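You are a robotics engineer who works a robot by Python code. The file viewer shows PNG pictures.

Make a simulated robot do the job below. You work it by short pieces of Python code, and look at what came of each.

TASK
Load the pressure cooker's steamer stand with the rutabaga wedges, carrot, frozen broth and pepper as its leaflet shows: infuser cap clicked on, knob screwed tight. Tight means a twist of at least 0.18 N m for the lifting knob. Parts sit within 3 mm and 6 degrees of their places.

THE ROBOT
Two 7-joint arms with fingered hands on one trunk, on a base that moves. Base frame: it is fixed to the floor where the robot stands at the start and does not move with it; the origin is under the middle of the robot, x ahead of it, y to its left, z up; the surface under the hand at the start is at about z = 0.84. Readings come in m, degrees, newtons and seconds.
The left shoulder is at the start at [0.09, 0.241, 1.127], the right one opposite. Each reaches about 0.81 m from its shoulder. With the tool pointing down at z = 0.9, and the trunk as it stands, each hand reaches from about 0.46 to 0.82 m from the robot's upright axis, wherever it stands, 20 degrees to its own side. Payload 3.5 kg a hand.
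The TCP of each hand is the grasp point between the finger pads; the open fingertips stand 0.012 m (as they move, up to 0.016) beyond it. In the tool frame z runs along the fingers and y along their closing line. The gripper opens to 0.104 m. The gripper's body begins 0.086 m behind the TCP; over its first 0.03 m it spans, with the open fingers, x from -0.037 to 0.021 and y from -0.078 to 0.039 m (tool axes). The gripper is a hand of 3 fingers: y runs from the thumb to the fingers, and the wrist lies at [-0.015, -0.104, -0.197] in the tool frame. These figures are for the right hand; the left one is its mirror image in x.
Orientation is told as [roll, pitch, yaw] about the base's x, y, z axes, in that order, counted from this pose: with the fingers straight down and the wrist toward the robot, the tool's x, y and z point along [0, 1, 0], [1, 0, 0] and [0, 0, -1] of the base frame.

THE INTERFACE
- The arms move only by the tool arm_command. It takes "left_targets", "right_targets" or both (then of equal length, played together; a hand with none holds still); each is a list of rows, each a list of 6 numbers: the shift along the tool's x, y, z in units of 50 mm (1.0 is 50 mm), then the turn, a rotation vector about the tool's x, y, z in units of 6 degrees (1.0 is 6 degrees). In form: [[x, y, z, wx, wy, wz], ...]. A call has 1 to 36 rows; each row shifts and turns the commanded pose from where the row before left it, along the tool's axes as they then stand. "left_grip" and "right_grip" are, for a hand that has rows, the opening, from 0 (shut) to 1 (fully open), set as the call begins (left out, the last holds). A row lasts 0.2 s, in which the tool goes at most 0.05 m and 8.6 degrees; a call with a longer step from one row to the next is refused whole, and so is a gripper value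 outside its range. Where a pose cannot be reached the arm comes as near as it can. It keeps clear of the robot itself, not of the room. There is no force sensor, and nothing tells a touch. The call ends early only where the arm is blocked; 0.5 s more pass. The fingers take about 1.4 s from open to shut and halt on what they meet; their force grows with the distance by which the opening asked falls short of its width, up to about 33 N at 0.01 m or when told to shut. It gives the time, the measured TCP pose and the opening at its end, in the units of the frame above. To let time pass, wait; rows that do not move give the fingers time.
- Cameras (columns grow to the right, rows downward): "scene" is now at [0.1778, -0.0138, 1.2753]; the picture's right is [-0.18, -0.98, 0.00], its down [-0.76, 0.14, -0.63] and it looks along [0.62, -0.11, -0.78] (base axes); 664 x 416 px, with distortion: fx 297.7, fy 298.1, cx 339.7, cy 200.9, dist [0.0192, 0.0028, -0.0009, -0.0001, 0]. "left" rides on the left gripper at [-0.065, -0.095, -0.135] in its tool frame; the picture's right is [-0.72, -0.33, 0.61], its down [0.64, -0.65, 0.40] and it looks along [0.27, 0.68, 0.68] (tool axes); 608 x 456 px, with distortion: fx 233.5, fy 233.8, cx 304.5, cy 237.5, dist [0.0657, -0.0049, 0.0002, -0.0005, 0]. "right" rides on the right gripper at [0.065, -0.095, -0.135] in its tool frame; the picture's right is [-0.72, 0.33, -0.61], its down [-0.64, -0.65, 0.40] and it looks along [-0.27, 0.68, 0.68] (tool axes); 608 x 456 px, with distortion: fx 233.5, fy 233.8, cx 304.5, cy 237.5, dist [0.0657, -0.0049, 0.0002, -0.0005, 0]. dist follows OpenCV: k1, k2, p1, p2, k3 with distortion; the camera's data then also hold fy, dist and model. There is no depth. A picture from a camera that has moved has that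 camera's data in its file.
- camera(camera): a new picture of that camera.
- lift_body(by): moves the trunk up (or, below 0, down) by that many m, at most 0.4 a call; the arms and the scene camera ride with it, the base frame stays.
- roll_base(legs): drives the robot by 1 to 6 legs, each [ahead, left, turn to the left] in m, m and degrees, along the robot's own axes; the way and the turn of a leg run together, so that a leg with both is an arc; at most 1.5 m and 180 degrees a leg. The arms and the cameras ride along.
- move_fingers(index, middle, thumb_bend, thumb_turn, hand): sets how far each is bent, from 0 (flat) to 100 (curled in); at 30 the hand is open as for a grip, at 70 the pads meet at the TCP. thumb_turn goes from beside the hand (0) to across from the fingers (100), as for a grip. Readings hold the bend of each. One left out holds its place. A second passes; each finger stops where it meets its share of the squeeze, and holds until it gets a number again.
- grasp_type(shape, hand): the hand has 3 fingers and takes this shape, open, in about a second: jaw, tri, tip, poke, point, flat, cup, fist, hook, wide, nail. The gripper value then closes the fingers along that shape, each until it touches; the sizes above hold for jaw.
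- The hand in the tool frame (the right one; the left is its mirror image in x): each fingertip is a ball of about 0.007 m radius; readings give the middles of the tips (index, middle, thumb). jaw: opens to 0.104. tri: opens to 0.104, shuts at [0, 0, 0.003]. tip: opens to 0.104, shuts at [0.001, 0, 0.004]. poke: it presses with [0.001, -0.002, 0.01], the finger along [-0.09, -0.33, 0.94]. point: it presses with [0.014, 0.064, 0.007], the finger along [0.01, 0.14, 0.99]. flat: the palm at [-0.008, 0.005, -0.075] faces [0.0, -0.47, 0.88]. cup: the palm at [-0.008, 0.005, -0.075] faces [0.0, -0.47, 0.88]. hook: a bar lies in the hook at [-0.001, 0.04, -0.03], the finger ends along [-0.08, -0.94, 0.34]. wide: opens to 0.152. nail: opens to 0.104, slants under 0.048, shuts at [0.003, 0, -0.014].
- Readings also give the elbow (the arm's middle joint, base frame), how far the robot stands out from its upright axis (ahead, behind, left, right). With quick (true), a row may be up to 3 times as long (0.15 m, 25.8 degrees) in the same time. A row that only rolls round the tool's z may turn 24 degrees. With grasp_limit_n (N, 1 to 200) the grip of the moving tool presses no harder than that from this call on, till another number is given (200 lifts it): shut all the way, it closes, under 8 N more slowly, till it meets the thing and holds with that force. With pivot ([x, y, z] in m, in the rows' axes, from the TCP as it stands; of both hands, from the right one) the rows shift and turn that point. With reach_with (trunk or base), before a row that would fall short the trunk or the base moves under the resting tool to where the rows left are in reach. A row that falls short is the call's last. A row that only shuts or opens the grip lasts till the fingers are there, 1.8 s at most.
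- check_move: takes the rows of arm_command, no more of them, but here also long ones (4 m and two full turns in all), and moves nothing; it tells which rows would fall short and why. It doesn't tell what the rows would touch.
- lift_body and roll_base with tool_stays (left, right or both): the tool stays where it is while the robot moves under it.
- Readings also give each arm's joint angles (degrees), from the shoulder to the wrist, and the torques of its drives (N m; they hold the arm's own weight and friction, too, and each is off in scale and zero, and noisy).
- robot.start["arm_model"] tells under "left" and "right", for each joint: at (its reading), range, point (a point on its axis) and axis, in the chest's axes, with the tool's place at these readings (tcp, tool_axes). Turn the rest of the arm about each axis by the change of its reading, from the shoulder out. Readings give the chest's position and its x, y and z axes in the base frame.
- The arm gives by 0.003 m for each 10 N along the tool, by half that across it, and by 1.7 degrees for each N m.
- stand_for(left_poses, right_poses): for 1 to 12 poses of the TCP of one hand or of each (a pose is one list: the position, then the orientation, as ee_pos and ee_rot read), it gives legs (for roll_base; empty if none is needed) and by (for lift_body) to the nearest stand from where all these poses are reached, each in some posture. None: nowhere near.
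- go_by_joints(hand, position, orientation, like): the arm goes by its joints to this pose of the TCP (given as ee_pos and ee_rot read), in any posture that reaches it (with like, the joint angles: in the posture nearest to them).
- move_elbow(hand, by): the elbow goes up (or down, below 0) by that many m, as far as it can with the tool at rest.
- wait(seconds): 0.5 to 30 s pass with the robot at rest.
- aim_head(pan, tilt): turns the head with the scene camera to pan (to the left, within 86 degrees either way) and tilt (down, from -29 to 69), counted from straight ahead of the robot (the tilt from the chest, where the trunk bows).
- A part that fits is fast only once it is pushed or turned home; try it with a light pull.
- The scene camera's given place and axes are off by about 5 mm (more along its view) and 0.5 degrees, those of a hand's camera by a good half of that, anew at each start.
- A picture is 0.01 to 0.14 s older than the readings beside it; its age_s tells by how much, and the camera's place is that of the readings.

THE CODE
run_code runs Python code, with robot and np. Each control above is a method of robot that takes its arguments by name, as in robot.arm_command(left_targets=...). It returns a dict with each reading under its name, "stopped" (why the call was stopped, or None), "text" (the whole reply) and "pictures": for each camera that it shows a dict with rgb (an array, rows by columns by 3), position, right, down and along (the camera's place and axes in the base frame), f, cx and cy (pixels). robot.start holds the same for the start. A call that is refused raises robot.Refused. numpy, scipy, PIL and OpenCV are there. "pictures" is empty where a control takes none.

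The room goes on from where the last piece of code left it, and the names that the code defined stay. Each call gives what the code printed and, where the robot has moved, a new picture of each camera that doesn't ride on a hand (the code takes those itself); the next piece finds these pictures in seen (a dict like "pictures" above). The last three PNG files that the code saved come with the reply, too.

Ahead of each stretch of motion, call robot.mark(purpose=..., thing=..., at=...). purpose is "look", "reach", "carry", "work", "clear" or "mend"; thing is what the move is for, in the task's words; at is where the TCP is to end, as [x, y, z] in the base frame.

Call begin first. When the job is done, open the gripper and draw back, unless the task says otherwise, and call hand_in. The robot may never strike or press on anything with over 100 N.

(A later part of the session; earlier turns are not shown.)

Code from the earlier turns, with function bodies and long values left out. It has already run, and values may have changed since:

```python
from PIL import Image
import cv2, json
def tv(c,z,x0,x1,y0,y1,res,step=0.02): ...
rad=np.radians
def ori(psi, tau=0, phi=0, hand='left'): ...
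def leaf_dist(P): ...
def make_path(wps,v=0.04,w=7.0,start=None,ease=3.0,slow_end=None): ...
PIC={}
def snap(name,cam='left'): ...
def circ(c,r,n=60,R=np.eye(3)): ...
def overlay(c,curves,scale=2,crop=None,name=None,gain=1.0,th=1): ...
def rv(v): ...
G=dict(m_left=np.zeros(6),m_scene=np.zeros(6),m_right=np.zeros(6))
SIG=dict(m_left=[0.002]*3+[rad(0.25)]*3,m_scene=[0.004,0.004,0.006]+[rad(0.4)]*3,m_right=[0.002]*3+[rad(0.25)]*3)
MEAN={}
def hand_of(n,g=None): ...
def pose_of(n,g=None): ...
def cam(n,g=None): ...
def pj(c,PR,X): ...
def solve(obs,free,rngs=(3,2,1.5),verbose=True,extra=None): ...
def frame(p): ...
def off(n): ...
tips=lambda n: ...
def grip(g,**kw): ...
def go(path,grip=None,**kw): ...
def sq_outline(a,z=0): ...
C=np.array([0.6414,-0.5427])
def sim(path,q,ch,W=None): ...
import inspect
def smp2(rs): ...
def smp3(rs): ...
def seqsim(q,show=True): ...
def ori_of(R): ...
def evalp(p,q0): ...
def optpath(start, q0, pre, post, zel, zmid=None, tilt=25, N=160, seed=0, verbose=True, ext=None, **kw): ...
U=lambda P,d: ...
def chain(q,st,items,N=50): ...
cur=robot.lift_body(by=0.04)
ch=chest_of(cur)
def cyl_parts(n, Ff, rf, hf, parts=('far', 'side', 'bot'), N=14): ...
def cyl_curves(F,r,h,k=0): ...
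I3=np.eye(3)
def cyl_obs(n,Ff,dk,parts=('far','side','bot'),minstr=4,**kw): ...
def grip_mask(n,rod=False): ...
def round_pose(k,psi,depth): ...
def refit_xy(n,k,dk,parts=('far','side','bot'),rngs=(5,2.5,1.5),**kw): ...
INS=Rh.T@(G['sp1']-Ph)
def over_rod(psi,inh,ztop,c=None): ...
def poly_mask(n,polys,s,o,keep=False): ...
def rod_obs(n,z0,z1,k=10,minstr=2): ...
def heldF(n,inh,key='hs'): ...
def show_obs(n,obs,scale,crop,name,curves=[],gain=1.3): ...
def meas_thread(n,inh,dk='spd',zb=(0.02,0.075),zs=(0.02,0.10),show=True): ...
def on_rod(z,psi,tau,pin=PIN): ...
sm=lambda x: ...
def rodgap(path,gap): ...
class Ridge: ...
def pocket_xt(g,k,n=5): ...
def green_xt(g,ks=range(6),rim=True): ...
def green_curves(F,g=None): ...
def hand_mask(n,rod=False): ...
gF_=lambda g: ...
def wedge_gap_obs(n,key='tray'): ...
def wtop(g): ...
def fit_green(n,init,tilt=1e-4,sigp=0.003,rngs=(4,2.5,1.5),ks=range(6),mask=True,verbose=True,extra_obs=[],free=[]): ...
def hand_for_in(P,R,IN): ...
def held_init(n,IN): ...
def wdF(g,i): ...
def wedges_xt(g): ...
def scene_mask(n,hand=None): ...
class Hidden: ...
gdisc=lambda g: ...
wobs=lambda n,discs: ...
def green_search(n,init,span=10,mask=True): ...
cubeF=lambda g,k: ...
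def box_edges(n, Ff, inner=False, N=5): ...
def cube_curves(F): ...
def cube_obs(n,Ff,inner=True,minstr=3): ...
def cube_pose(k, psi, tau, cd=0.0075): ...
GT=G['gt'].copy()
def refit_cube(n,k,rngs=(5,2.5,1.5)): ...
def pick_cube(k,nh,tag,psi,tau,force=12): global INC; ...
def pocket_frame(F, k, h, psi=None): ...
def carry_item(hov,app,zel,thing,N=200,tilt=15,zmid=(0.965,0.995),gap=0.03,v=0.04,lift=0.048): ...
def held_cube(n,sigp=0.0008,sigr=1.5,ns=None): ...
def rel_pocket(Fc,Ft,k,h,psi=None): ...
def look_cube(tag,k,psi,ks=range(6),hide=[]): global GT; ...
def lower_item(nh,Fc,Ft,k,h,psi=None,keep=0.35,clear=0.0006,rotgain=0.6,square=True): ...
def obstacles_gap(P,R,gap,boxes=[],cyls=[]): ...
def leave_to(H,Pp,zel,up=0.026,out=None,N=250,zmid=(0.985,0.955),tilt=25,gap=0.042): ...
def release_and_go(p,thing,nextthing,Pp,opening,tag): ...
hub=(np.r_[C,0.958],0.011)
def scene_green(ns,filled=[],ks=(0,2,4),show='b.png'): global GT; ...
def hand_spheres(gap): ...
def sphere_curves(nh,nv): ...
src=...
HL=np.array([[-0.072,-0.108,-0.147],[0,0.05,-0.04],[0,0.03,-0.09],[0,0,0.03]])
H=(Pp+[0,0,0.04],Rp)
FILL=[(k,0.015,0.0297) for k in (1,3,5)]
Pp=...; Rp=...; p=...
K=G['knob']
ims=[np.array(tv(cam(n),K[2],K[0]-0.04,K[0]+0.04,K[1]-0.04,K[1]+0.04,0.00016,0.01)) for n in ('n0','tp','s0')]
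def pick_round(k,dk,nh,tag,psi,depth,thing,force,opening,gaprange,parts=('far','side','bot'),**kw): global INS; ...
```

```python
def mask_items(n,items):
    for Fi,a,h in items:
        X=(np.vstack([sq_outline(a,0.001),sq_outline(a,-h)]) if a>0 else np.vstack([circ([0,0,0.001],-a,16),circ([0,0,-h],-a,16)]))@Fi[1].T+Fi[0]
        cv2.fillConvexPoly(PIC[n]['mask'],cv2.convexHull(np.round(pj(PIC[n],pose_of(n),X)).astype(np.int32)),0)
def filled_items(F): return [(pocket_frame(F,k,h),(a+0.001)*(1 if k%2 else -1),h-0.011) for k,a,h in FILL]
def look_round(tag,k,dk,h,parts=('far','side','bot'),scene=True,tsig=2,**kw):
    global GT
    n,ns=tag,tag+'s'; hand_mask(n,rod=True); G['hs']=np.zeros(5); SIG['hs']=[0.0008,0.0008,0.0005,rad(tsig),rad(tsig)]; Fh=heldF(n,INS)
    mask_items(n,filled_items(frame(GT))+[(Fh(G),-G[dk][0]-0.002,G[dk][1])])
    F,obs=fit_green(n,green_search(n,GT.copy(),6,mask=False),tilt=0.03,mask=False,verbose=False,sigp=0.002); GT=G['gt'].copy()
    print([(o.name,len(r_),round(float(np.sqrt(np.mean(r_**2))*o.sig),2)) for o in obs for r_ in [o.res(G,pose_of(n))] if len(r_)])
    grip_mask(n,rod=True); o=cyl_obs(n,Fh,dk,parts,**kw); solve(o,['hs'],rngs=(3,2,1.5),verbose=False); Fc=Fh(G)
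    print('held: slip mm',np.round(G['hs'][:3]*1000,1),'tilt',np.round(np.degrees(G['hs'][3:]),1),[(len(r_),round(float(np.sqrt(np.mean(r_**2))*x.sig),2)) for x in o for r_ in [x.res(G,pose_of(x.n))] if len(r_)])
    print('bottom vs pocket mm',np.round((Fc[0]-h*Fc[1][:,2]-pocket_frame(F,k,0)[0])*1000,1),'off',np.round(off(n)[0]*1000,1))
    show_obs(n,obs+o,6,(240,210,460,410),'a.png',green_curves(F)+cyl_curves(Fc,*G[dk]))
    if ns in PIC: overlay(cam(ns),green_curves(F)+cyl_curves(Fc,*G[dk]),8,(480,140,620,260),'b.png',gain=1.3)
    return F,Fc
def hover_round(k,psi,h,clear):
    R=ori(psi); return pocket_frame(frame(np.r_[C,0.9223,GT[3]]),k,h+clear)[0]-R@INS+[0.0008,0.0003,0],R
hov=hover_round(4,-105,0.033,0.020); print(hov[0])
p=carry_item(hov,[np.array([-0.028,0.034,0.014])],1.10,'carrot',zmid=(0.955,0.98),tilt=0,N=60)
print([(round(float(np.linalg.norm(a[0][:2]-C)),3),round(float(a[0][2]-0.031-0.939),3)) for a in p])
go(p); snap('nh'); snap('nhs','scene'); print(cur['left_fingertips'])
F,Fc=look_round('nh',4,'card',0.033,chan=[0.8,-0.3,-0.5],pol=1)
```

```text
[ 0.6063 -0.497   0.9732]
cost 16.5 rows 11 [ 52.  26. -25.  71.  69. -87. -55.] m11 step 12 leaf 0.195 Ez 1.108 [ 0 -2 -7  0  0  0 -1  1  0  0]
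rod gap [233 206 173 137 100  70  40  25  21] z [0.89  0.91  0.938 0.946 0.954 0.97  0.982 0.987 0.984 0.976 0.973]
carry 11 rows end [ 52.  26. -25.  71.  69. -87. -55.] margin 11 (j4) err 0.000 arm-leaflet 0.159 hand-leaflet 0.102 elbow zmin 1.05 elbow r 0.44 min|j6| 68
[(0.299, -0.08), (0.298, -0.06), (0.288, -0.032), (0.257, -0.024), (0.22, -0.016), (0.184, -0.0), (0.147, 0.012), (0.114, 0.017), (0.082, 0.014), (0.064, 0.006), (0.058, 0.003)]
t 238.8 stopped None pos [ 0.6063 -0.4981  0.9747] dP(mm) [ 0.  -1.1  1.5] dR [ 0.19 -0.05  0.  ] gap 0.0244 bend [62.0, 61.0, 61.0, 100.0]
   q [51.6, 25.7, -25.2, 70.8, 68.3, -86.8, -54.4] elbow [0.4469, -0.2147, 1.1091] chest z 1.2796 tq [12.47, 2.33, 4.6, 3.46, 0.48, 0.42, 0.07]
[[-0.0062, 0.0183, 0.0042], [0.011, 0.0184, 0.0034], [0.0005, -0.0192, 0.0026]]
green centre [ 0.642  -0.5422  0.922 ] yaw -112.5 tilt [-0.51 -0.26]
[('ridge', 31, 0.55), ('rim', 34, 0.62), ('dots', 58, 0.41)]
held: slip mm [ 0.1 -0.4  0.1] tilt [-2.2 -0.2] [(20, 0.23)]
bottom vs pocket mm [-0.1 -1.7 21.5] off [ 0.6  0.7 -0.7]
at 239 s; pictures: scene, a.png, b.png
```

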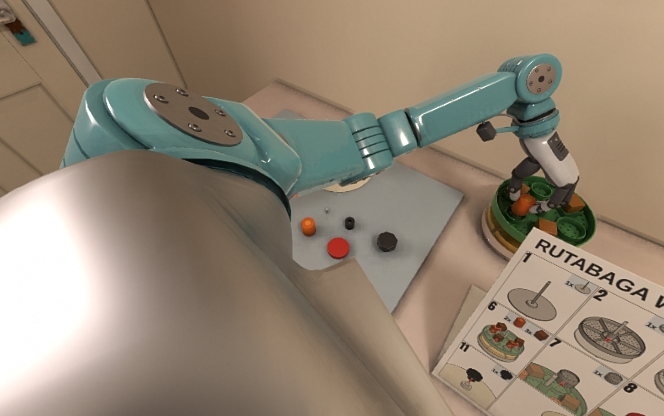

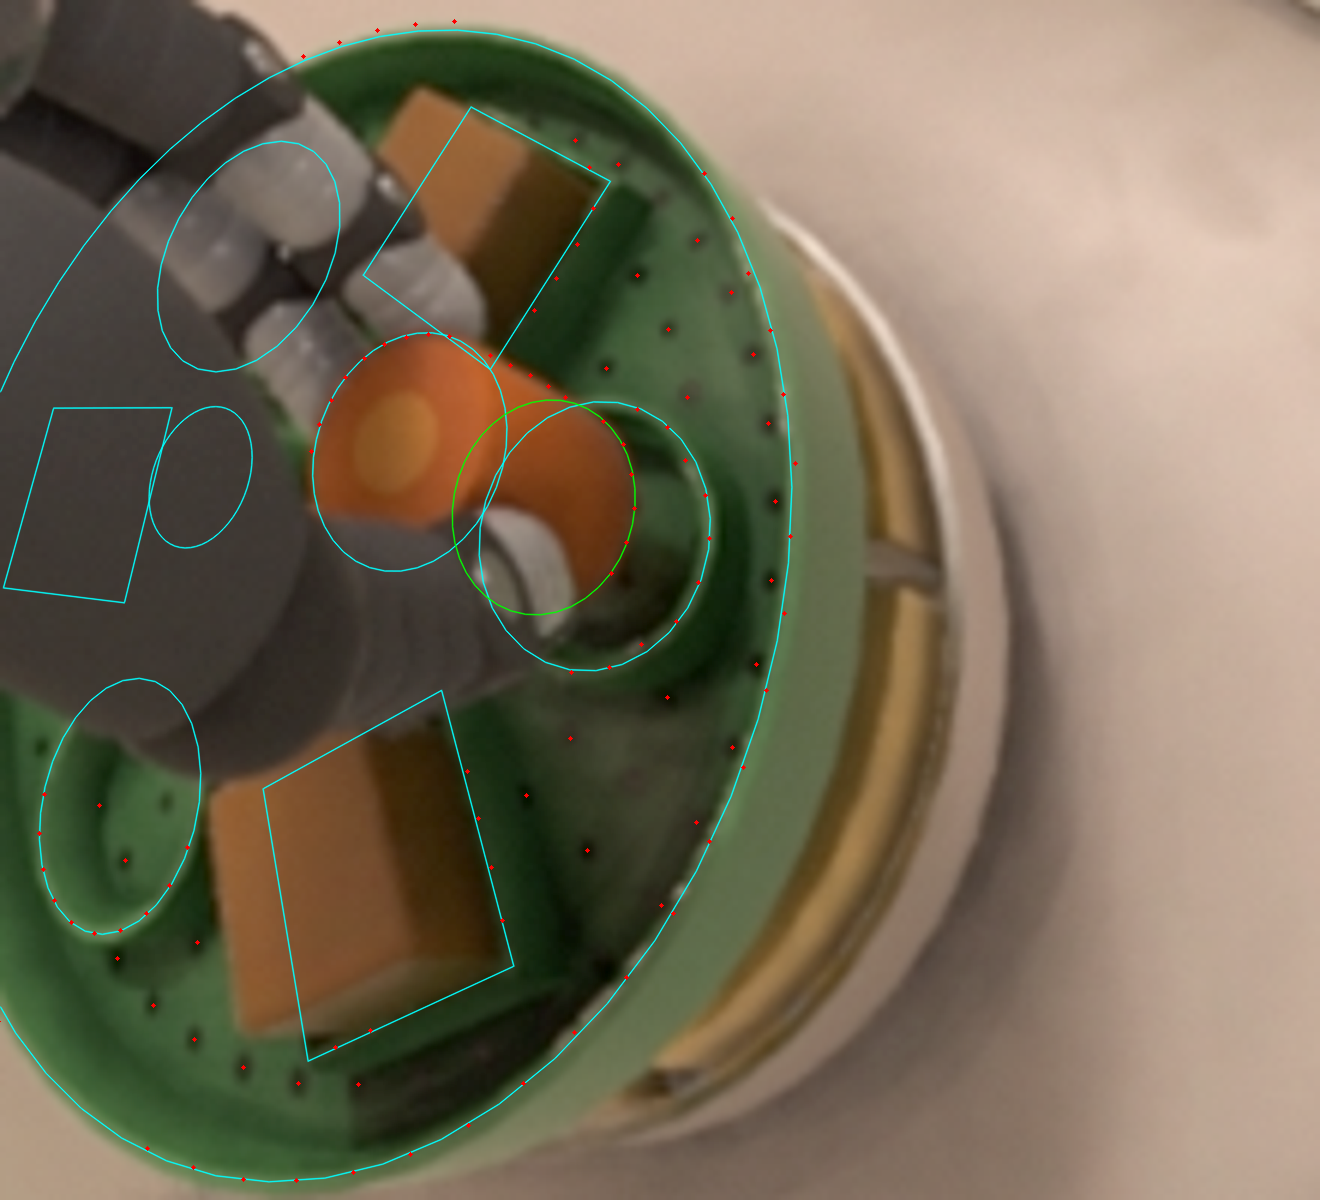

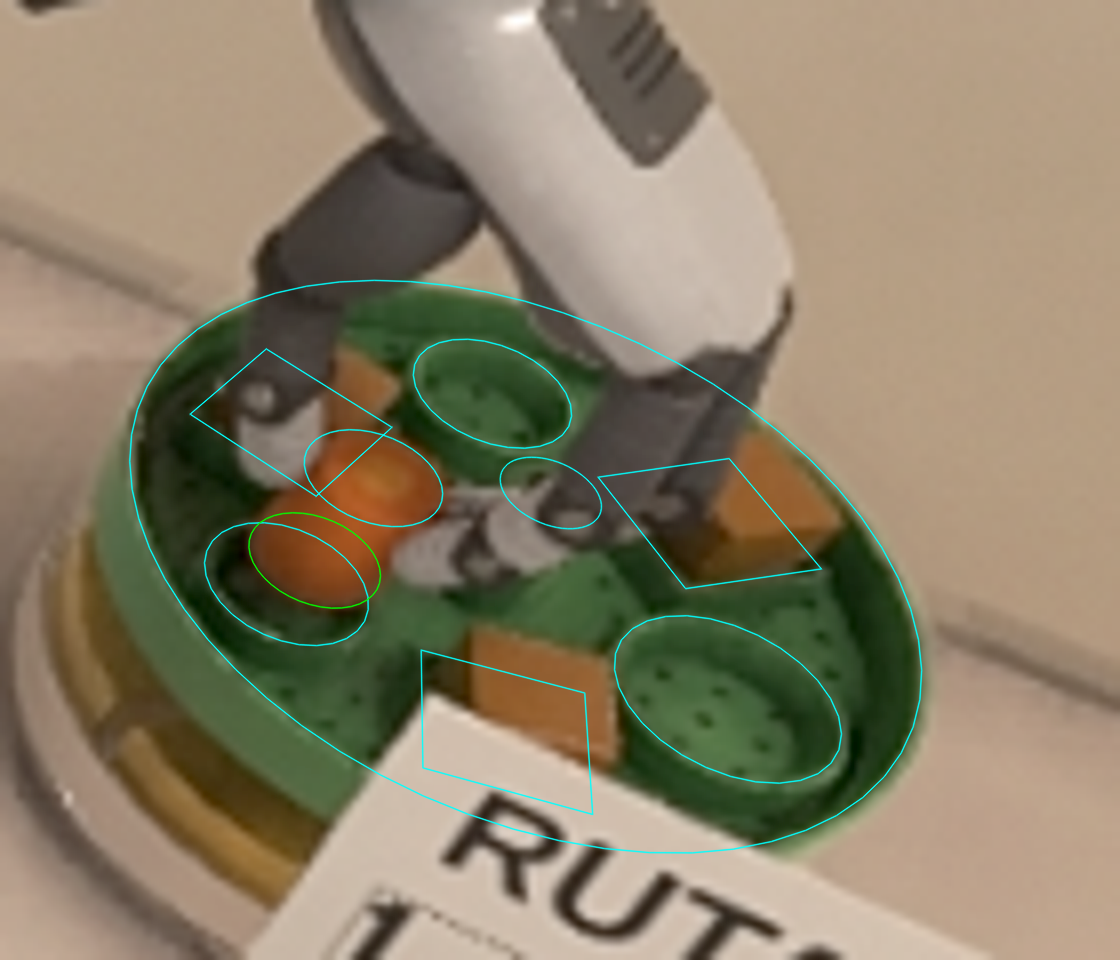

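```python
lower_item('nh',Fc,F,4,0.033,square=False,rotgain=0.4,clear=0.0008); snap('nd'); snap('nds','scene'); print(cur['left_fingertips'])
F,Fc=look_round('nd',4,'card',0.033,parts=('far','side'),chan=[0.8,-0.3,-0.5],pol=1)
boxes=[pocket_frame(F,k,0.030) for k in (1,3,5)]
for g_ in (0.024,0.033,0.037): print(g_,obstacles_gap(*hand_of('nd'),g_,boxes,[hub]))
```

```text
correction mm [ -0.1   1.1 -20.1]
t 240.2 stopped None pos [ 0.6055 -0.4962  0.9522] dP(mm) [-0.7 -0.3 -0.9] dR [ 0.09 -0.16 -0.  ] gap 0.0244 bend [62.0, 61.0, 61.0, 100.0]
   q [50.2, 25.3, -25.8, 68.9, 67.4, -84.9, -56.3] elbow [0.4424, -0.2162, 1.1021] chest z 1.2796 tq [11.95, 2.52, 4.14, 3.04, 0.42, 0.34, 0.07]
[[-0.0062, 0.0183, 0.0042], [0.011, 0.0184, 0.0034], [0.0005, -0.0192, 0.0026]]
green centre [ 0.6418 -0.5421  0.9223] yaw -112.6 tilt [-0.51 -0.56]
[('ridge', 22, 0.36), ('rim', 33, 0.59), ('dots', 60, 0.5)]
held: slip mm [ 0.1 -0.4  0. ] tilt [-1.   0.1] [(13, 0.31)]
bottom vs pocket mm [-0.3  0.5  0.4] off [0.7 0.1 0.2]
0.024 [59.6 30.1  3.7 16.9]
0.033 [59.4 31.   2.3 16.7]
0.037 [59.3 31.2  1.5 16.7]
at 240 s; pictures: scene, a.png, b.png
```

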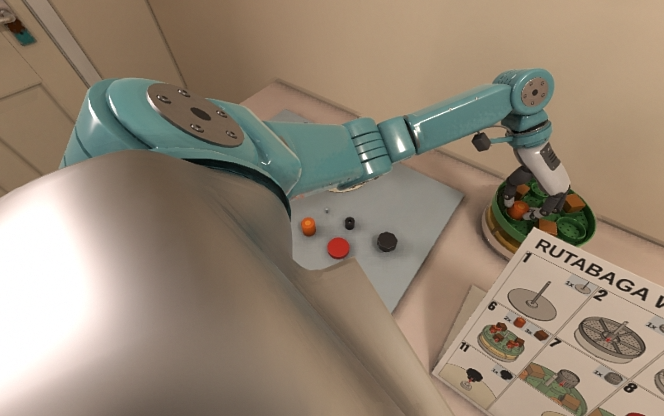

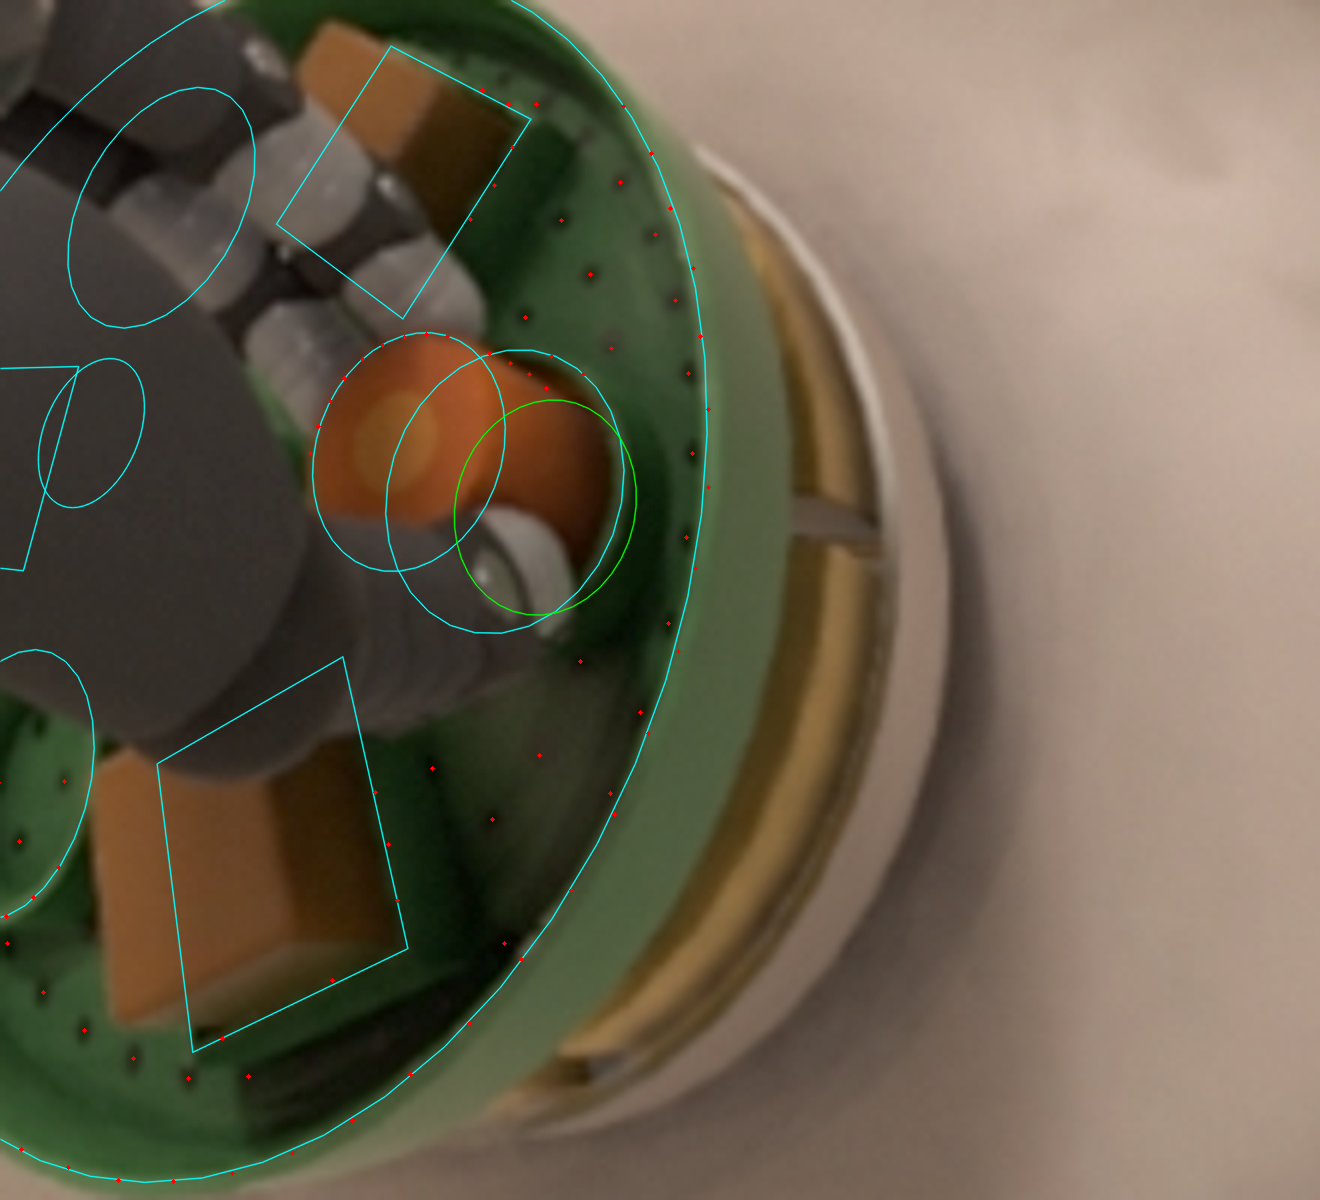

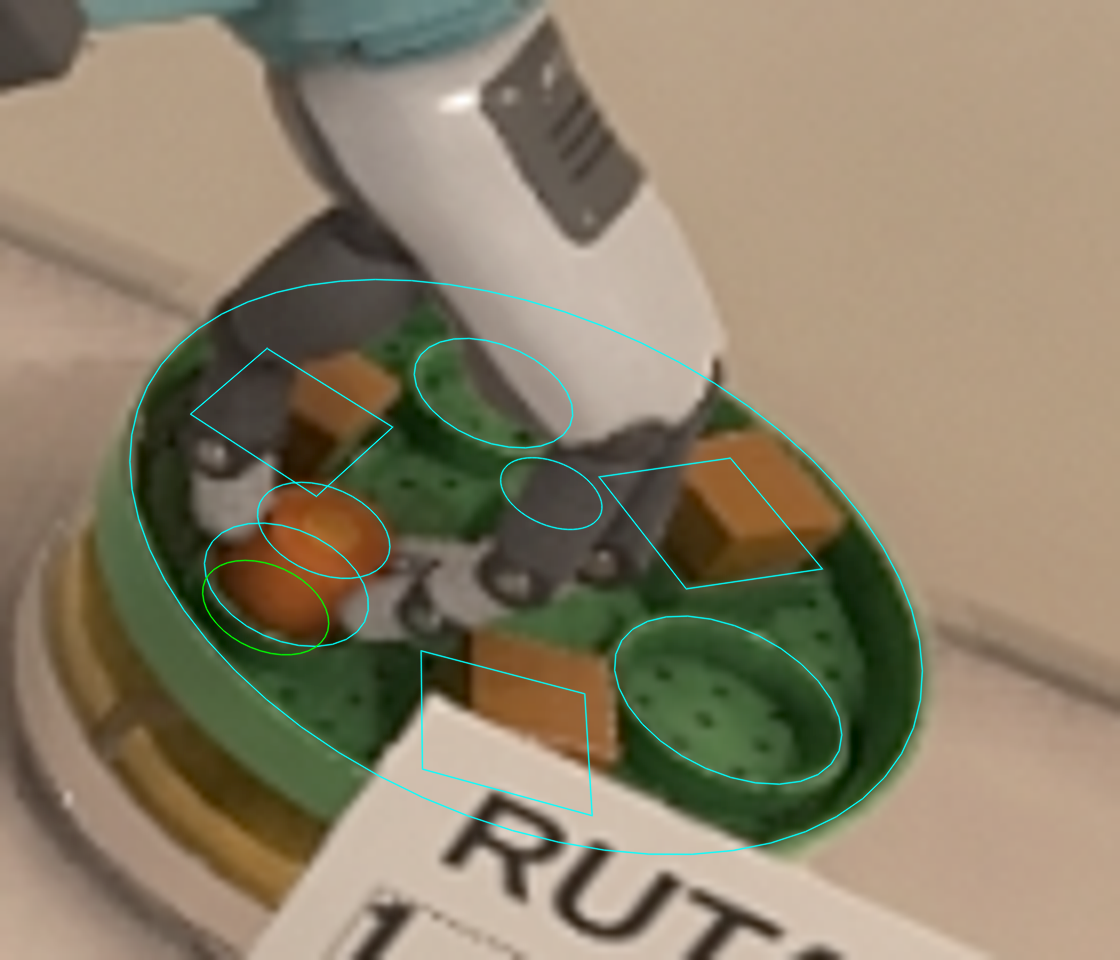

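```python
Pp,Rp=round_pose('car1',-72,0.002); H=(Pp+[0.003,0,0.04],Rp)
p=leave_to(H,Pp,1.07,up=0.024,out=[np.array([-0.006,0.04,0.036])],gap=0.034,N=250,zmid=(0.975,0.95),tilt=20)
release_and_go(p,'carrot','carrot',Pp,0.33,'n'); snap('o0'); snap('o0s','scene'); grip_mask('o0')
CAR=dict(chan=[0.8,-0.3,-0.5],pol=1)
refit_xy('o0','car1','card',**CAR); overlay(cam('o0'),cyl_curves((G['car1'],I3),*G['card'])+tips('o0'),5,(230,200,470,440),'a.png',gain=1.3)
FILL.append((4,0.015,0.033)); scene_green('o0s',FILL,ks=(0,2))
overlay(cam('nr'),tips('nr'),7,(250,220,400,360),'c.png',gain=1.3)
```

```text
cost 18.3 rows 15 [-42.  24.  53. 127.  81. -82. -57.] m17 step 12 leaf 0.200 Ez 1.071 [-1  5  0  6 -1  0  7 -4  6 -1]
rod gap [ 20  22  38  73 110 148 186 225 264 303] z [0.96  0.979 0.989 0.988 0.986 0.982 0.977 0.973 0.967 0.96  0.951 0.94  0.93  0.925 0.923]
reach 15 rows end [-42.  24.  53. 127.  81. -82. -57.] margin 17 (j4) err 0.000 arm-leaflet 0.200 hand-leaflet 0.165 elbow zmin 1.08 elbow r 0.41 min|j6| 82
t 241.7 stopped None pos [ 0.6057 -0.4961  0.9522] dP(mm) [-0.5 -0.2 -0.9] dR [ 0.06 -0.26  0.09] gap 0.0336 bend [57.0, 57.0, 57.0, 100.0]
   q [50.2, 25.3, -25.8, 69.0, 67.4, -84.9, -56.2] elbow [0.4439, -0.213, 1.1012] chest z 1.2796 tq [12.07, 2.25, 4.82, 3.4, 0.58, 0.22, 0.04]
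t 245.1 stopped None pos [ 0.4174 -0.1219  0.9244] dP(mm) [-0.1  0.7  1.1] dR [ 0.22 -0.03 -0.3 ] gap 0.0341 bend [57.0, 57.0, 57.0, 100.0]
   q [-41.0, 23.6, 52.4, 127.0, 80.0, -82.9, -57.7] elbow [0.1259, 0.0235, 1.0773] chest z 1.2796 tq [-2.26, 4.92, 4.28, 2.53, 0.58, 0.25, 0.05]
car1 shift mm [ 0.4 -0.3 -0.2] n 25 rms 0.51
green yaw -112.4 tilt [-0.5 -0.6] [ 0.6413 -0.5427  0.9223]
at 245 s; pictures: scene, a.png, b.png, c.png
```

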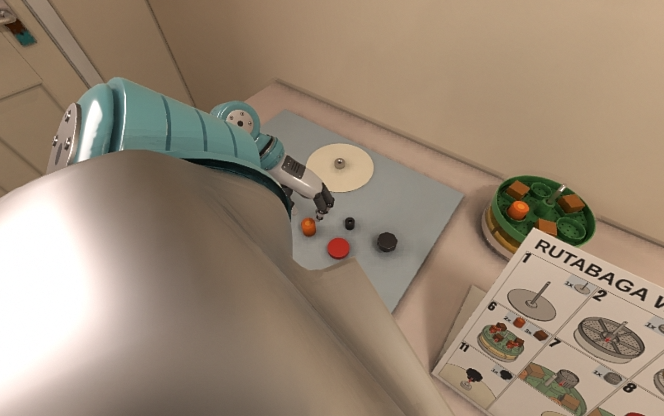

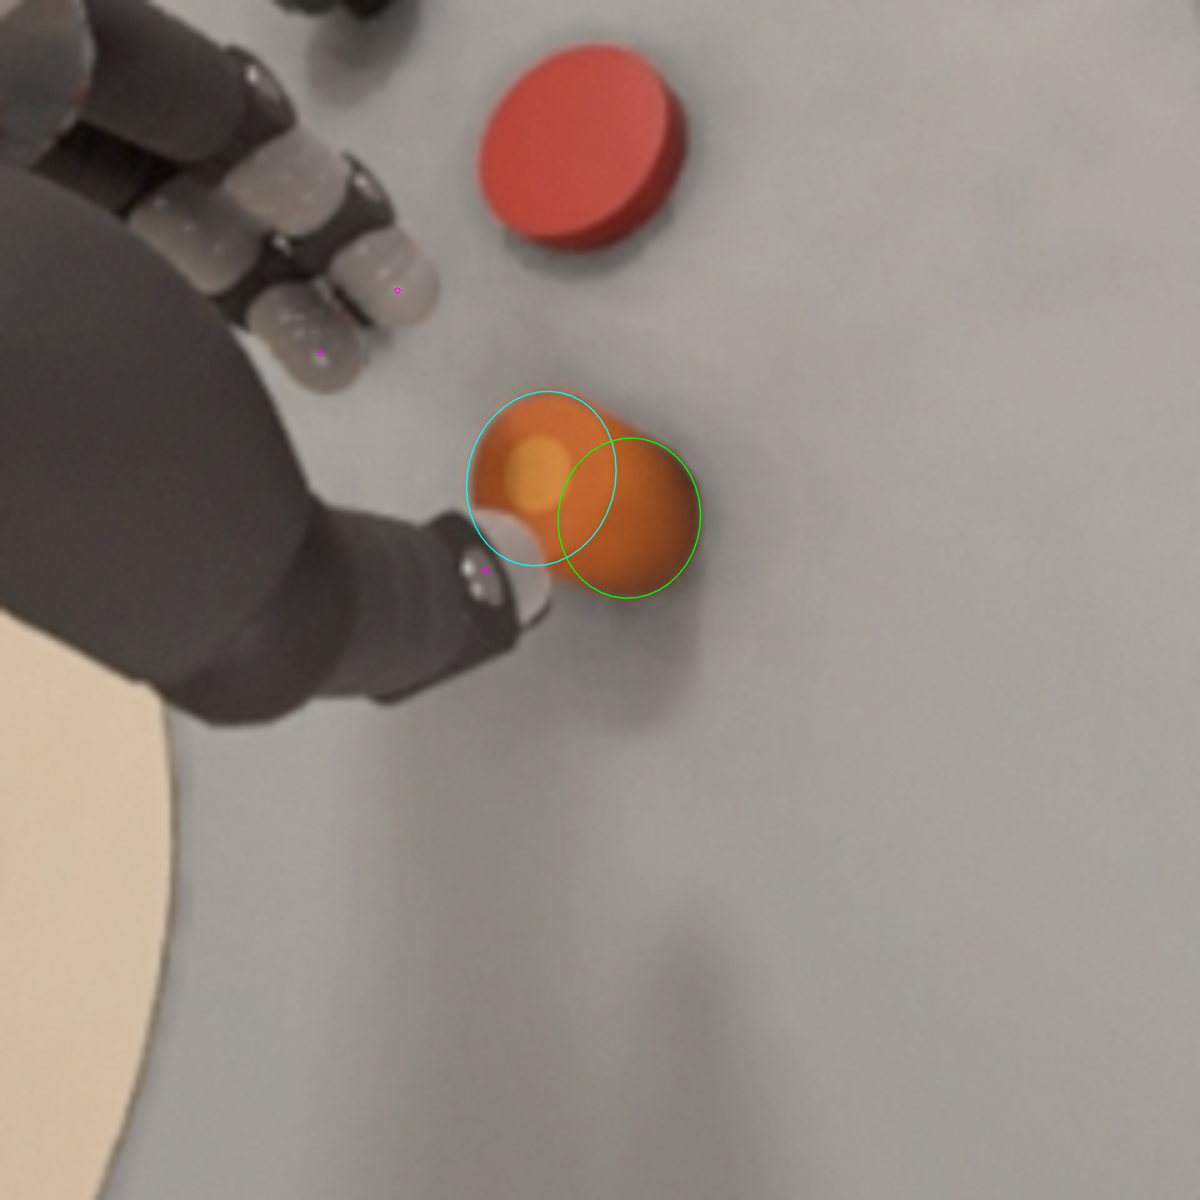

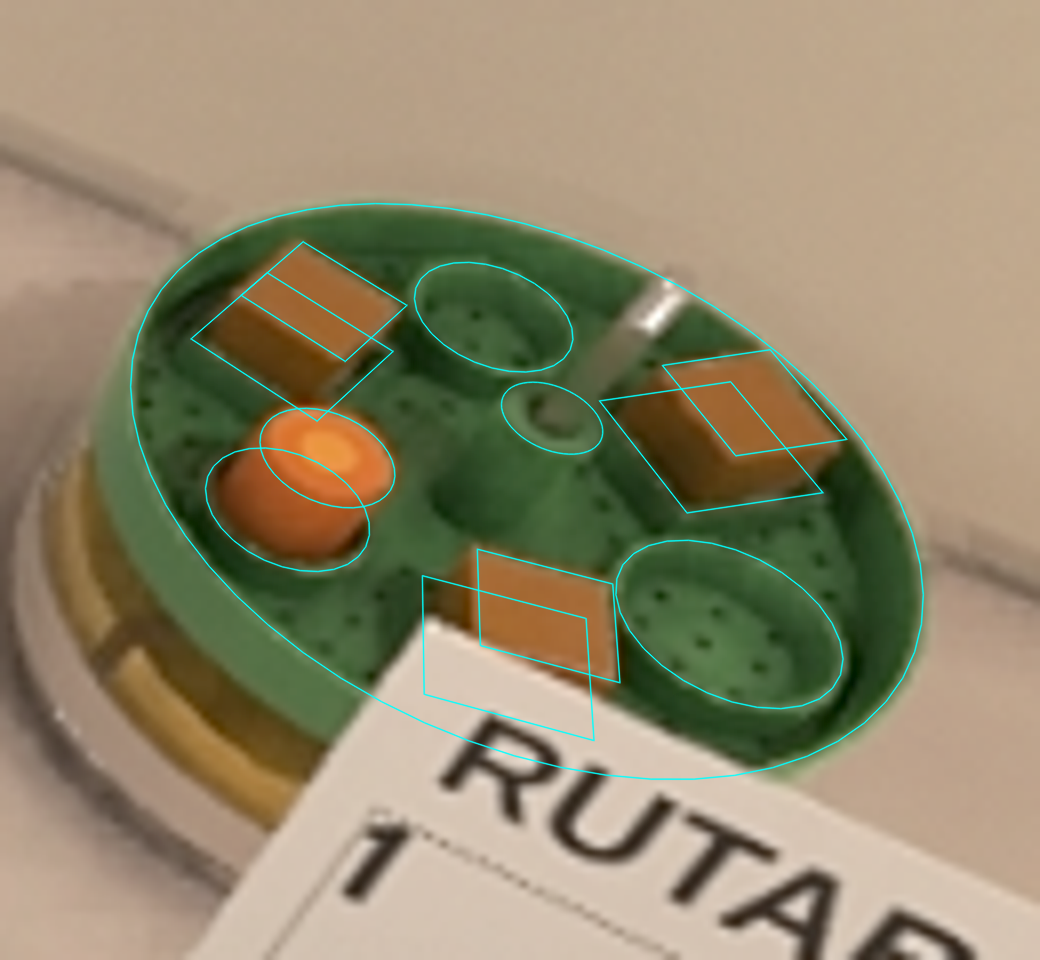

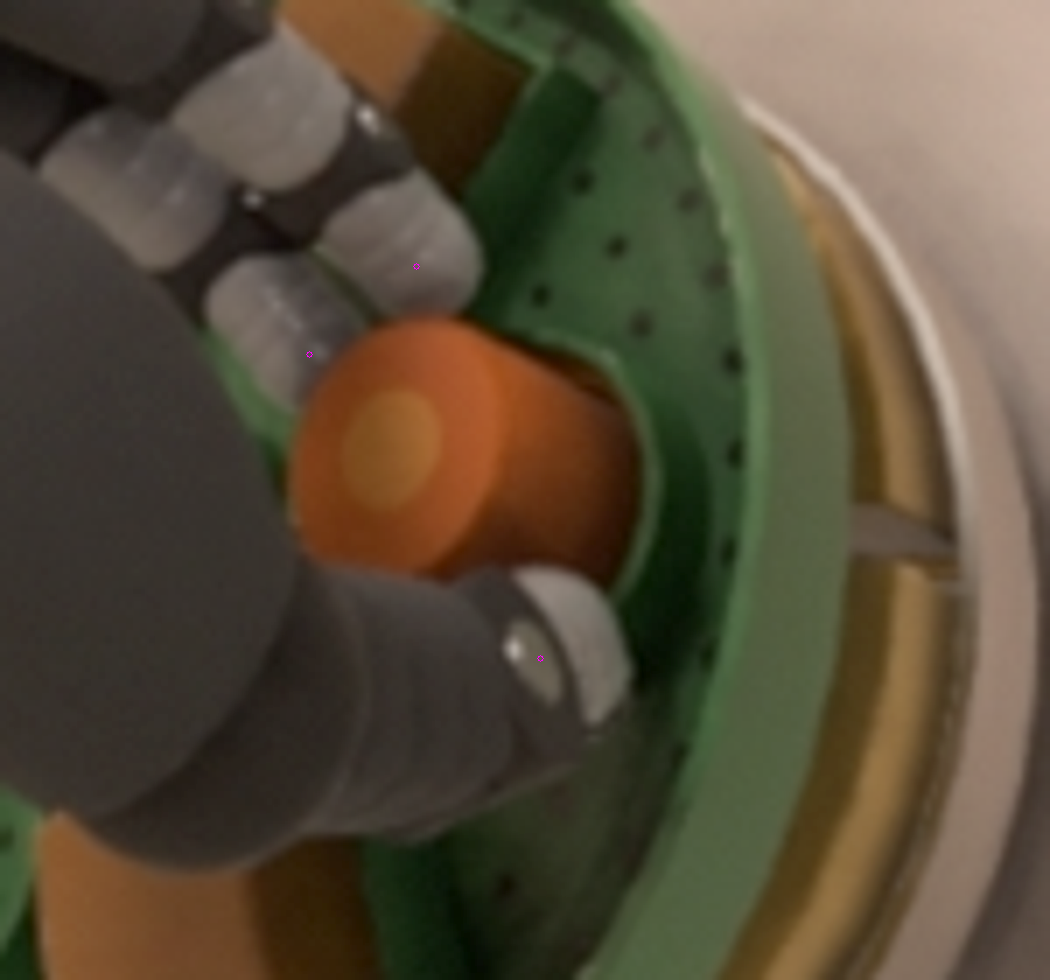

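```python
exec(inspect.getsource(hand_spheres).replace("(-0.004,-0.027-0.3*gap/2,-0.045,0.012)","(-0.004,-0.0315-0.33*gap/2,-0.045,0.012)"))
pick_round('car1','card','o0','o',-72,0.002,'carrot',9,0.41,(0.015,0.032),**CAR)
hov=hover_round(2,-28,0.033,0.020); print(hov[0],rodgap([(hov[0]-[0,0,0.02],hov[1])],0.034))
p=carry_item(hov,[np.array([0.006,0.065,0.028]),np.array([0.005,0.018,0.018])],1.11,'carrot',zmid=(0.96,0.995),tilt=8,N=150)
print([obstacles_gap(a[0]+[0,0,-0.02],a[1],0.024,[boxes[1]])[0] for a in p[-7:]],[np.round(a[0],3) for a in p[-6:]])
go(p); snap('oh'); snap('ohs','scene'); print(cur['left_fingertips'])
F,Fc=look_round('oh',2,'card',0.033,**CAR)
```

```text
t 246.4 stopped None pos [ 0.4142 -0.1219  0.883 ] dP(mm) [-1.2  1.  -0. ] dR [ 0.19  0.06 -0.3 ] gap 0.0416 bend [54.0, 53.0, 55.0, 100.0]
   q [-40.1, 21.3, 47.3, 121.9, 76.6, -79.0, -63.5] elbow [0.1201, 0.0125, 1.0693] chest z 1.2796 tq [-2.39, 4.42, 4.35, 2.9, 0.63, 0.25, 0.07]
car1 shift mm [ 0.4 -0.1 -0.2] n 21 rms 0.56
grasp offset mm [ 0.8 -0.6 -0. ]
t 247.9 stopped None pos [ 0.4142 -0.1218  0.8833] dP(mm) [-1.2  1.1  0.3] dR [ 0.32 -0.   -0.3 ] gap 0.022 bend [62.0, 61.0, 61.0, 100.0]
   q [-40.1, 21.3, 47.4, 122.0, 76.6, -79.0, -63.4] elbow [0.1201, 0.0125, 1.0693] chest z 1.2796 tq [-2.94, 4.09, 4.83, 3.04, 0.6, 0.23, 0.01]
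[[-0.0062, 0.0181, 0.0041], [0.0122, 0.0192, 0.0041], [-0.0002, -0.0202, 0.0031]]
car1 shift mm [ 0.1  1.8 -0.2] n 21 rms 0.52
in hand [ 0.0032  0.0002 -0.0015]
[ 0.696  -0.5377  0.9738] [11]
cost 20.6 rows 18 [ 52.  13. -22.  69.  13. -76.  21.] m14 step 9 leaf 0.137 Ez 1.097 [ 0  1 -1  0  0  0  1  1  1  0]
rod gap [158 129 110 101  93  61  33  18  14] z [0.89  0.909 0.938 0.947 0.952 0.956 0.964 0.974 0.985 0.993 0.996 0.999 1.    1.002 1.    0.992 0.979 0.974]
carry 18 rows end [ 52.  13. -22.  69.  13. -76.  21.] margin 14 (j4) err 0.000 arm-leaflet 0.132 hand-leaflet 0.134 elbow zmin 1.05 elbow r 0.40 min|j6| 75
[np.float64(56.7), np.float64(44.7), np.float64(34.1), np.float64(17.4), np.float64(12.7), np.float64(10.5), np.float64(10.6)] [array([ 0.674, -0.419,  1.   ]), array([ 0.697, -0.45 ,  1.002]), array([ 0.702, -0.489,  1.   ]), array([ 0.701, -0.52 ,  0.992]), array([ 0.698, -0.534,  0.979]), array([ 0.696, -0.538,  0.974])]
t 252.0 stopped None pos [ 0.6962 -0.537   0.9725] dP(mm) [ 0.2  0.7 -1.3] dR [ 0.36  0.04 -0.1 ] gap 0.0212 bend [62.0, 62.0, 61.0, 100.0]
   q [51.8, 11.8, -20.6, 68.5, 11.9, -75.9, 19.5] elbow [0.4229, -0.2822, 1.0973] chest z 1.2799 tq [12.9, 0.81, 3.48, 4.77, 0.0, 0.57, 0.05]
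[[-0.0059, 0.017, 0.004], [0.0114, 0.0181, 0.0034], [-0.0002, -0.0202, 0.0031]]
green centre [ 0.6414 -0.5424  0.9228] yaw -113.0 tilt [-1.02 -0.23]
[('ridge', 59, 0.53), ('rim', 20, 1.03), ('dots', 98, 0.45)]
held: slip mm [-0.4 -0.8  0.3] tilt [ 0.7 -1.8] [(16, 0.3)]
bottom vs pocket mm [ 1.   1.6 18.6] off [-0.1 -0.7  0.5]
at 252 s; pictures: scene, a.png, b.png
```

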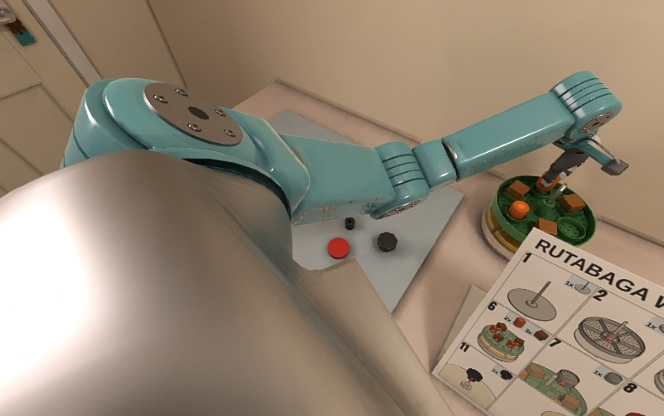

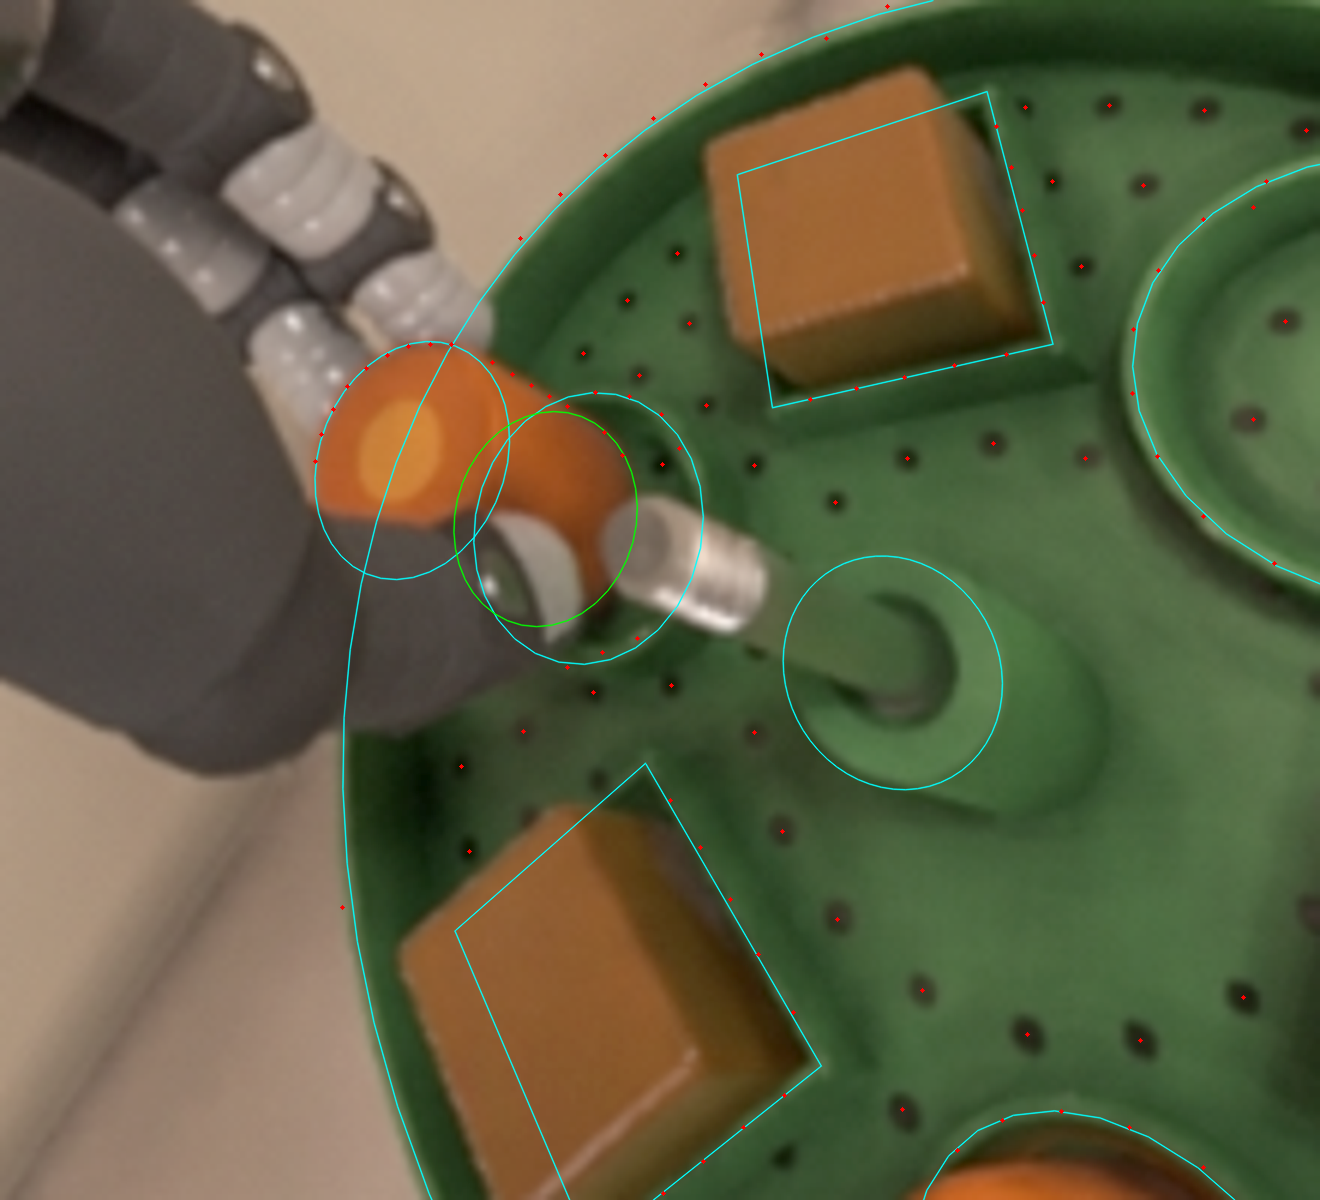

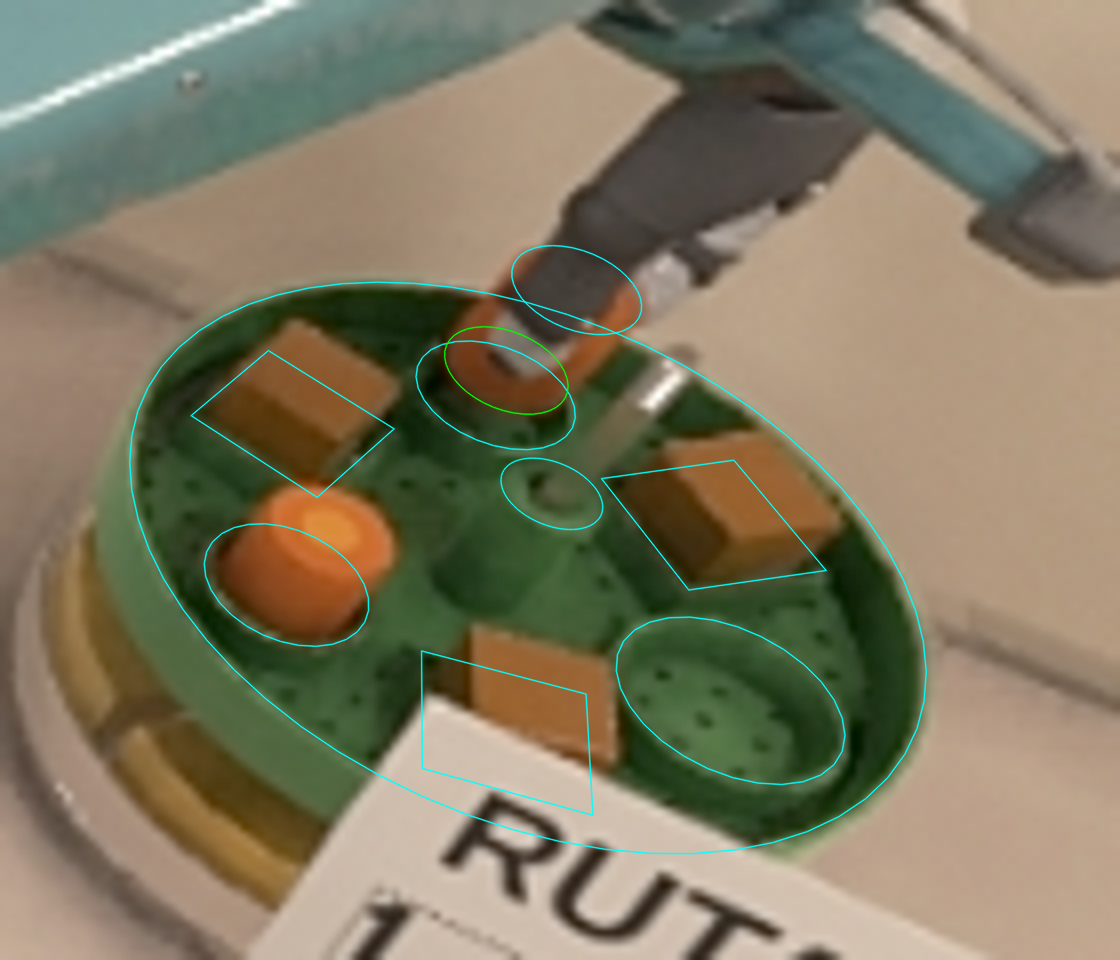

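```python
lower_item('oh',(Fc[0],rv(0.5*np.r_[G['hs'][3:],0])),F,2,0.033,square=False,rotgain=0.3,clear=0.0005); snap('od'); snap('ods','scene'); print(cur['left_fingertips'])
F,Fc=look_round('od',2,'card',0.033,parts=('far','side'),**CAR)
boxes=[pocket_frame(F,k,0.030) for k in (1,3,5)]
for g_ in (0.024,0.033,0.037): print(g_,obstacles_gap(*hand_of('od'),g_,boxes,[hub]),rodgap([hand_of('od')],g_))
# the infuser cup, from the earlier pictures
G['cupd']=np.array([0.0195,0.032]); SIG['cupd']=[0.002,0.002]; MEAN['cupd']=G['cupd'].copy(); obs=[]
for n in ['e0','f0','fp','d2','dp']: grip_mask(n); obs+=cyl_obs(n,lambda g:(g['cup'],I3),'cupd',minstr=3)
solve(obs,['cup','cupd'],rngs=(4,2,1.5))
show_obs('fp',obs,9,(410,140,560,290),'c.png',cyl_curves((G['cup'],I3),*G['cupd']))
```

```text
correction mm [ -0.3  -1.  -18.4]
t 253.5 stopped None pos [ 0.6946 -0.5392  0.9545] dP(mm) [-1.1 -0.5 -0.9] dR [ 0.02 -0.11 -0.09] gap 0.0225 bend [62.0, 61.0, 61.0, 100.0]
   q [51.1, 13.4, -24.0, 67.1, 14.2, -72.4, 22.1] elbow [0.423, -0.2727, 1.0952] chest z 1.2801 tq [13.94, 0.51, 3.66, 4.33, 0.01, 0.51, 0.0]
[[-0.0066, 0.0165, 0.0039], [0.0114, 0.0181, 0.0034], [-0.0002, -0.0202, 0.0031]]
green centre [ 0.6417 -0.5424  0.9221] yaw -113.4 tilt [-0.94 -0.56]
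[('ridge', 47, 0.44), ('rim', 20, 0.86), ('dots', 72, 0.4)]
held: slip mm [-0.1 -0.8  0.2] tilt [-3.4 -0.7] [(14, 0.53)]
bottom vs pocket mm [-1.  -1.7  0.9] off [0.7 0.1 0.3]
0.024 [24.9 11.6 62.7 14.2] [11]
0.033 [26.8  9.6 59.1 12.3] [10]
0.037 [27.7  8.5 57.5 11.7] [10]
e0/cupd:30,0.77 f0/cupd:29,0.85 fp/cupd:27,0.80 d2/cupd:27,0.70 dp/cupd:20,0.66
cup [0.4938 0.0623 0.8831] +- [0.0001 0.0001 0.0002]
cupd [0.019  0.0312] +- [0.0001 0.0003]
at 254 s; pictures: scene, a.png, b.png, c.png
```

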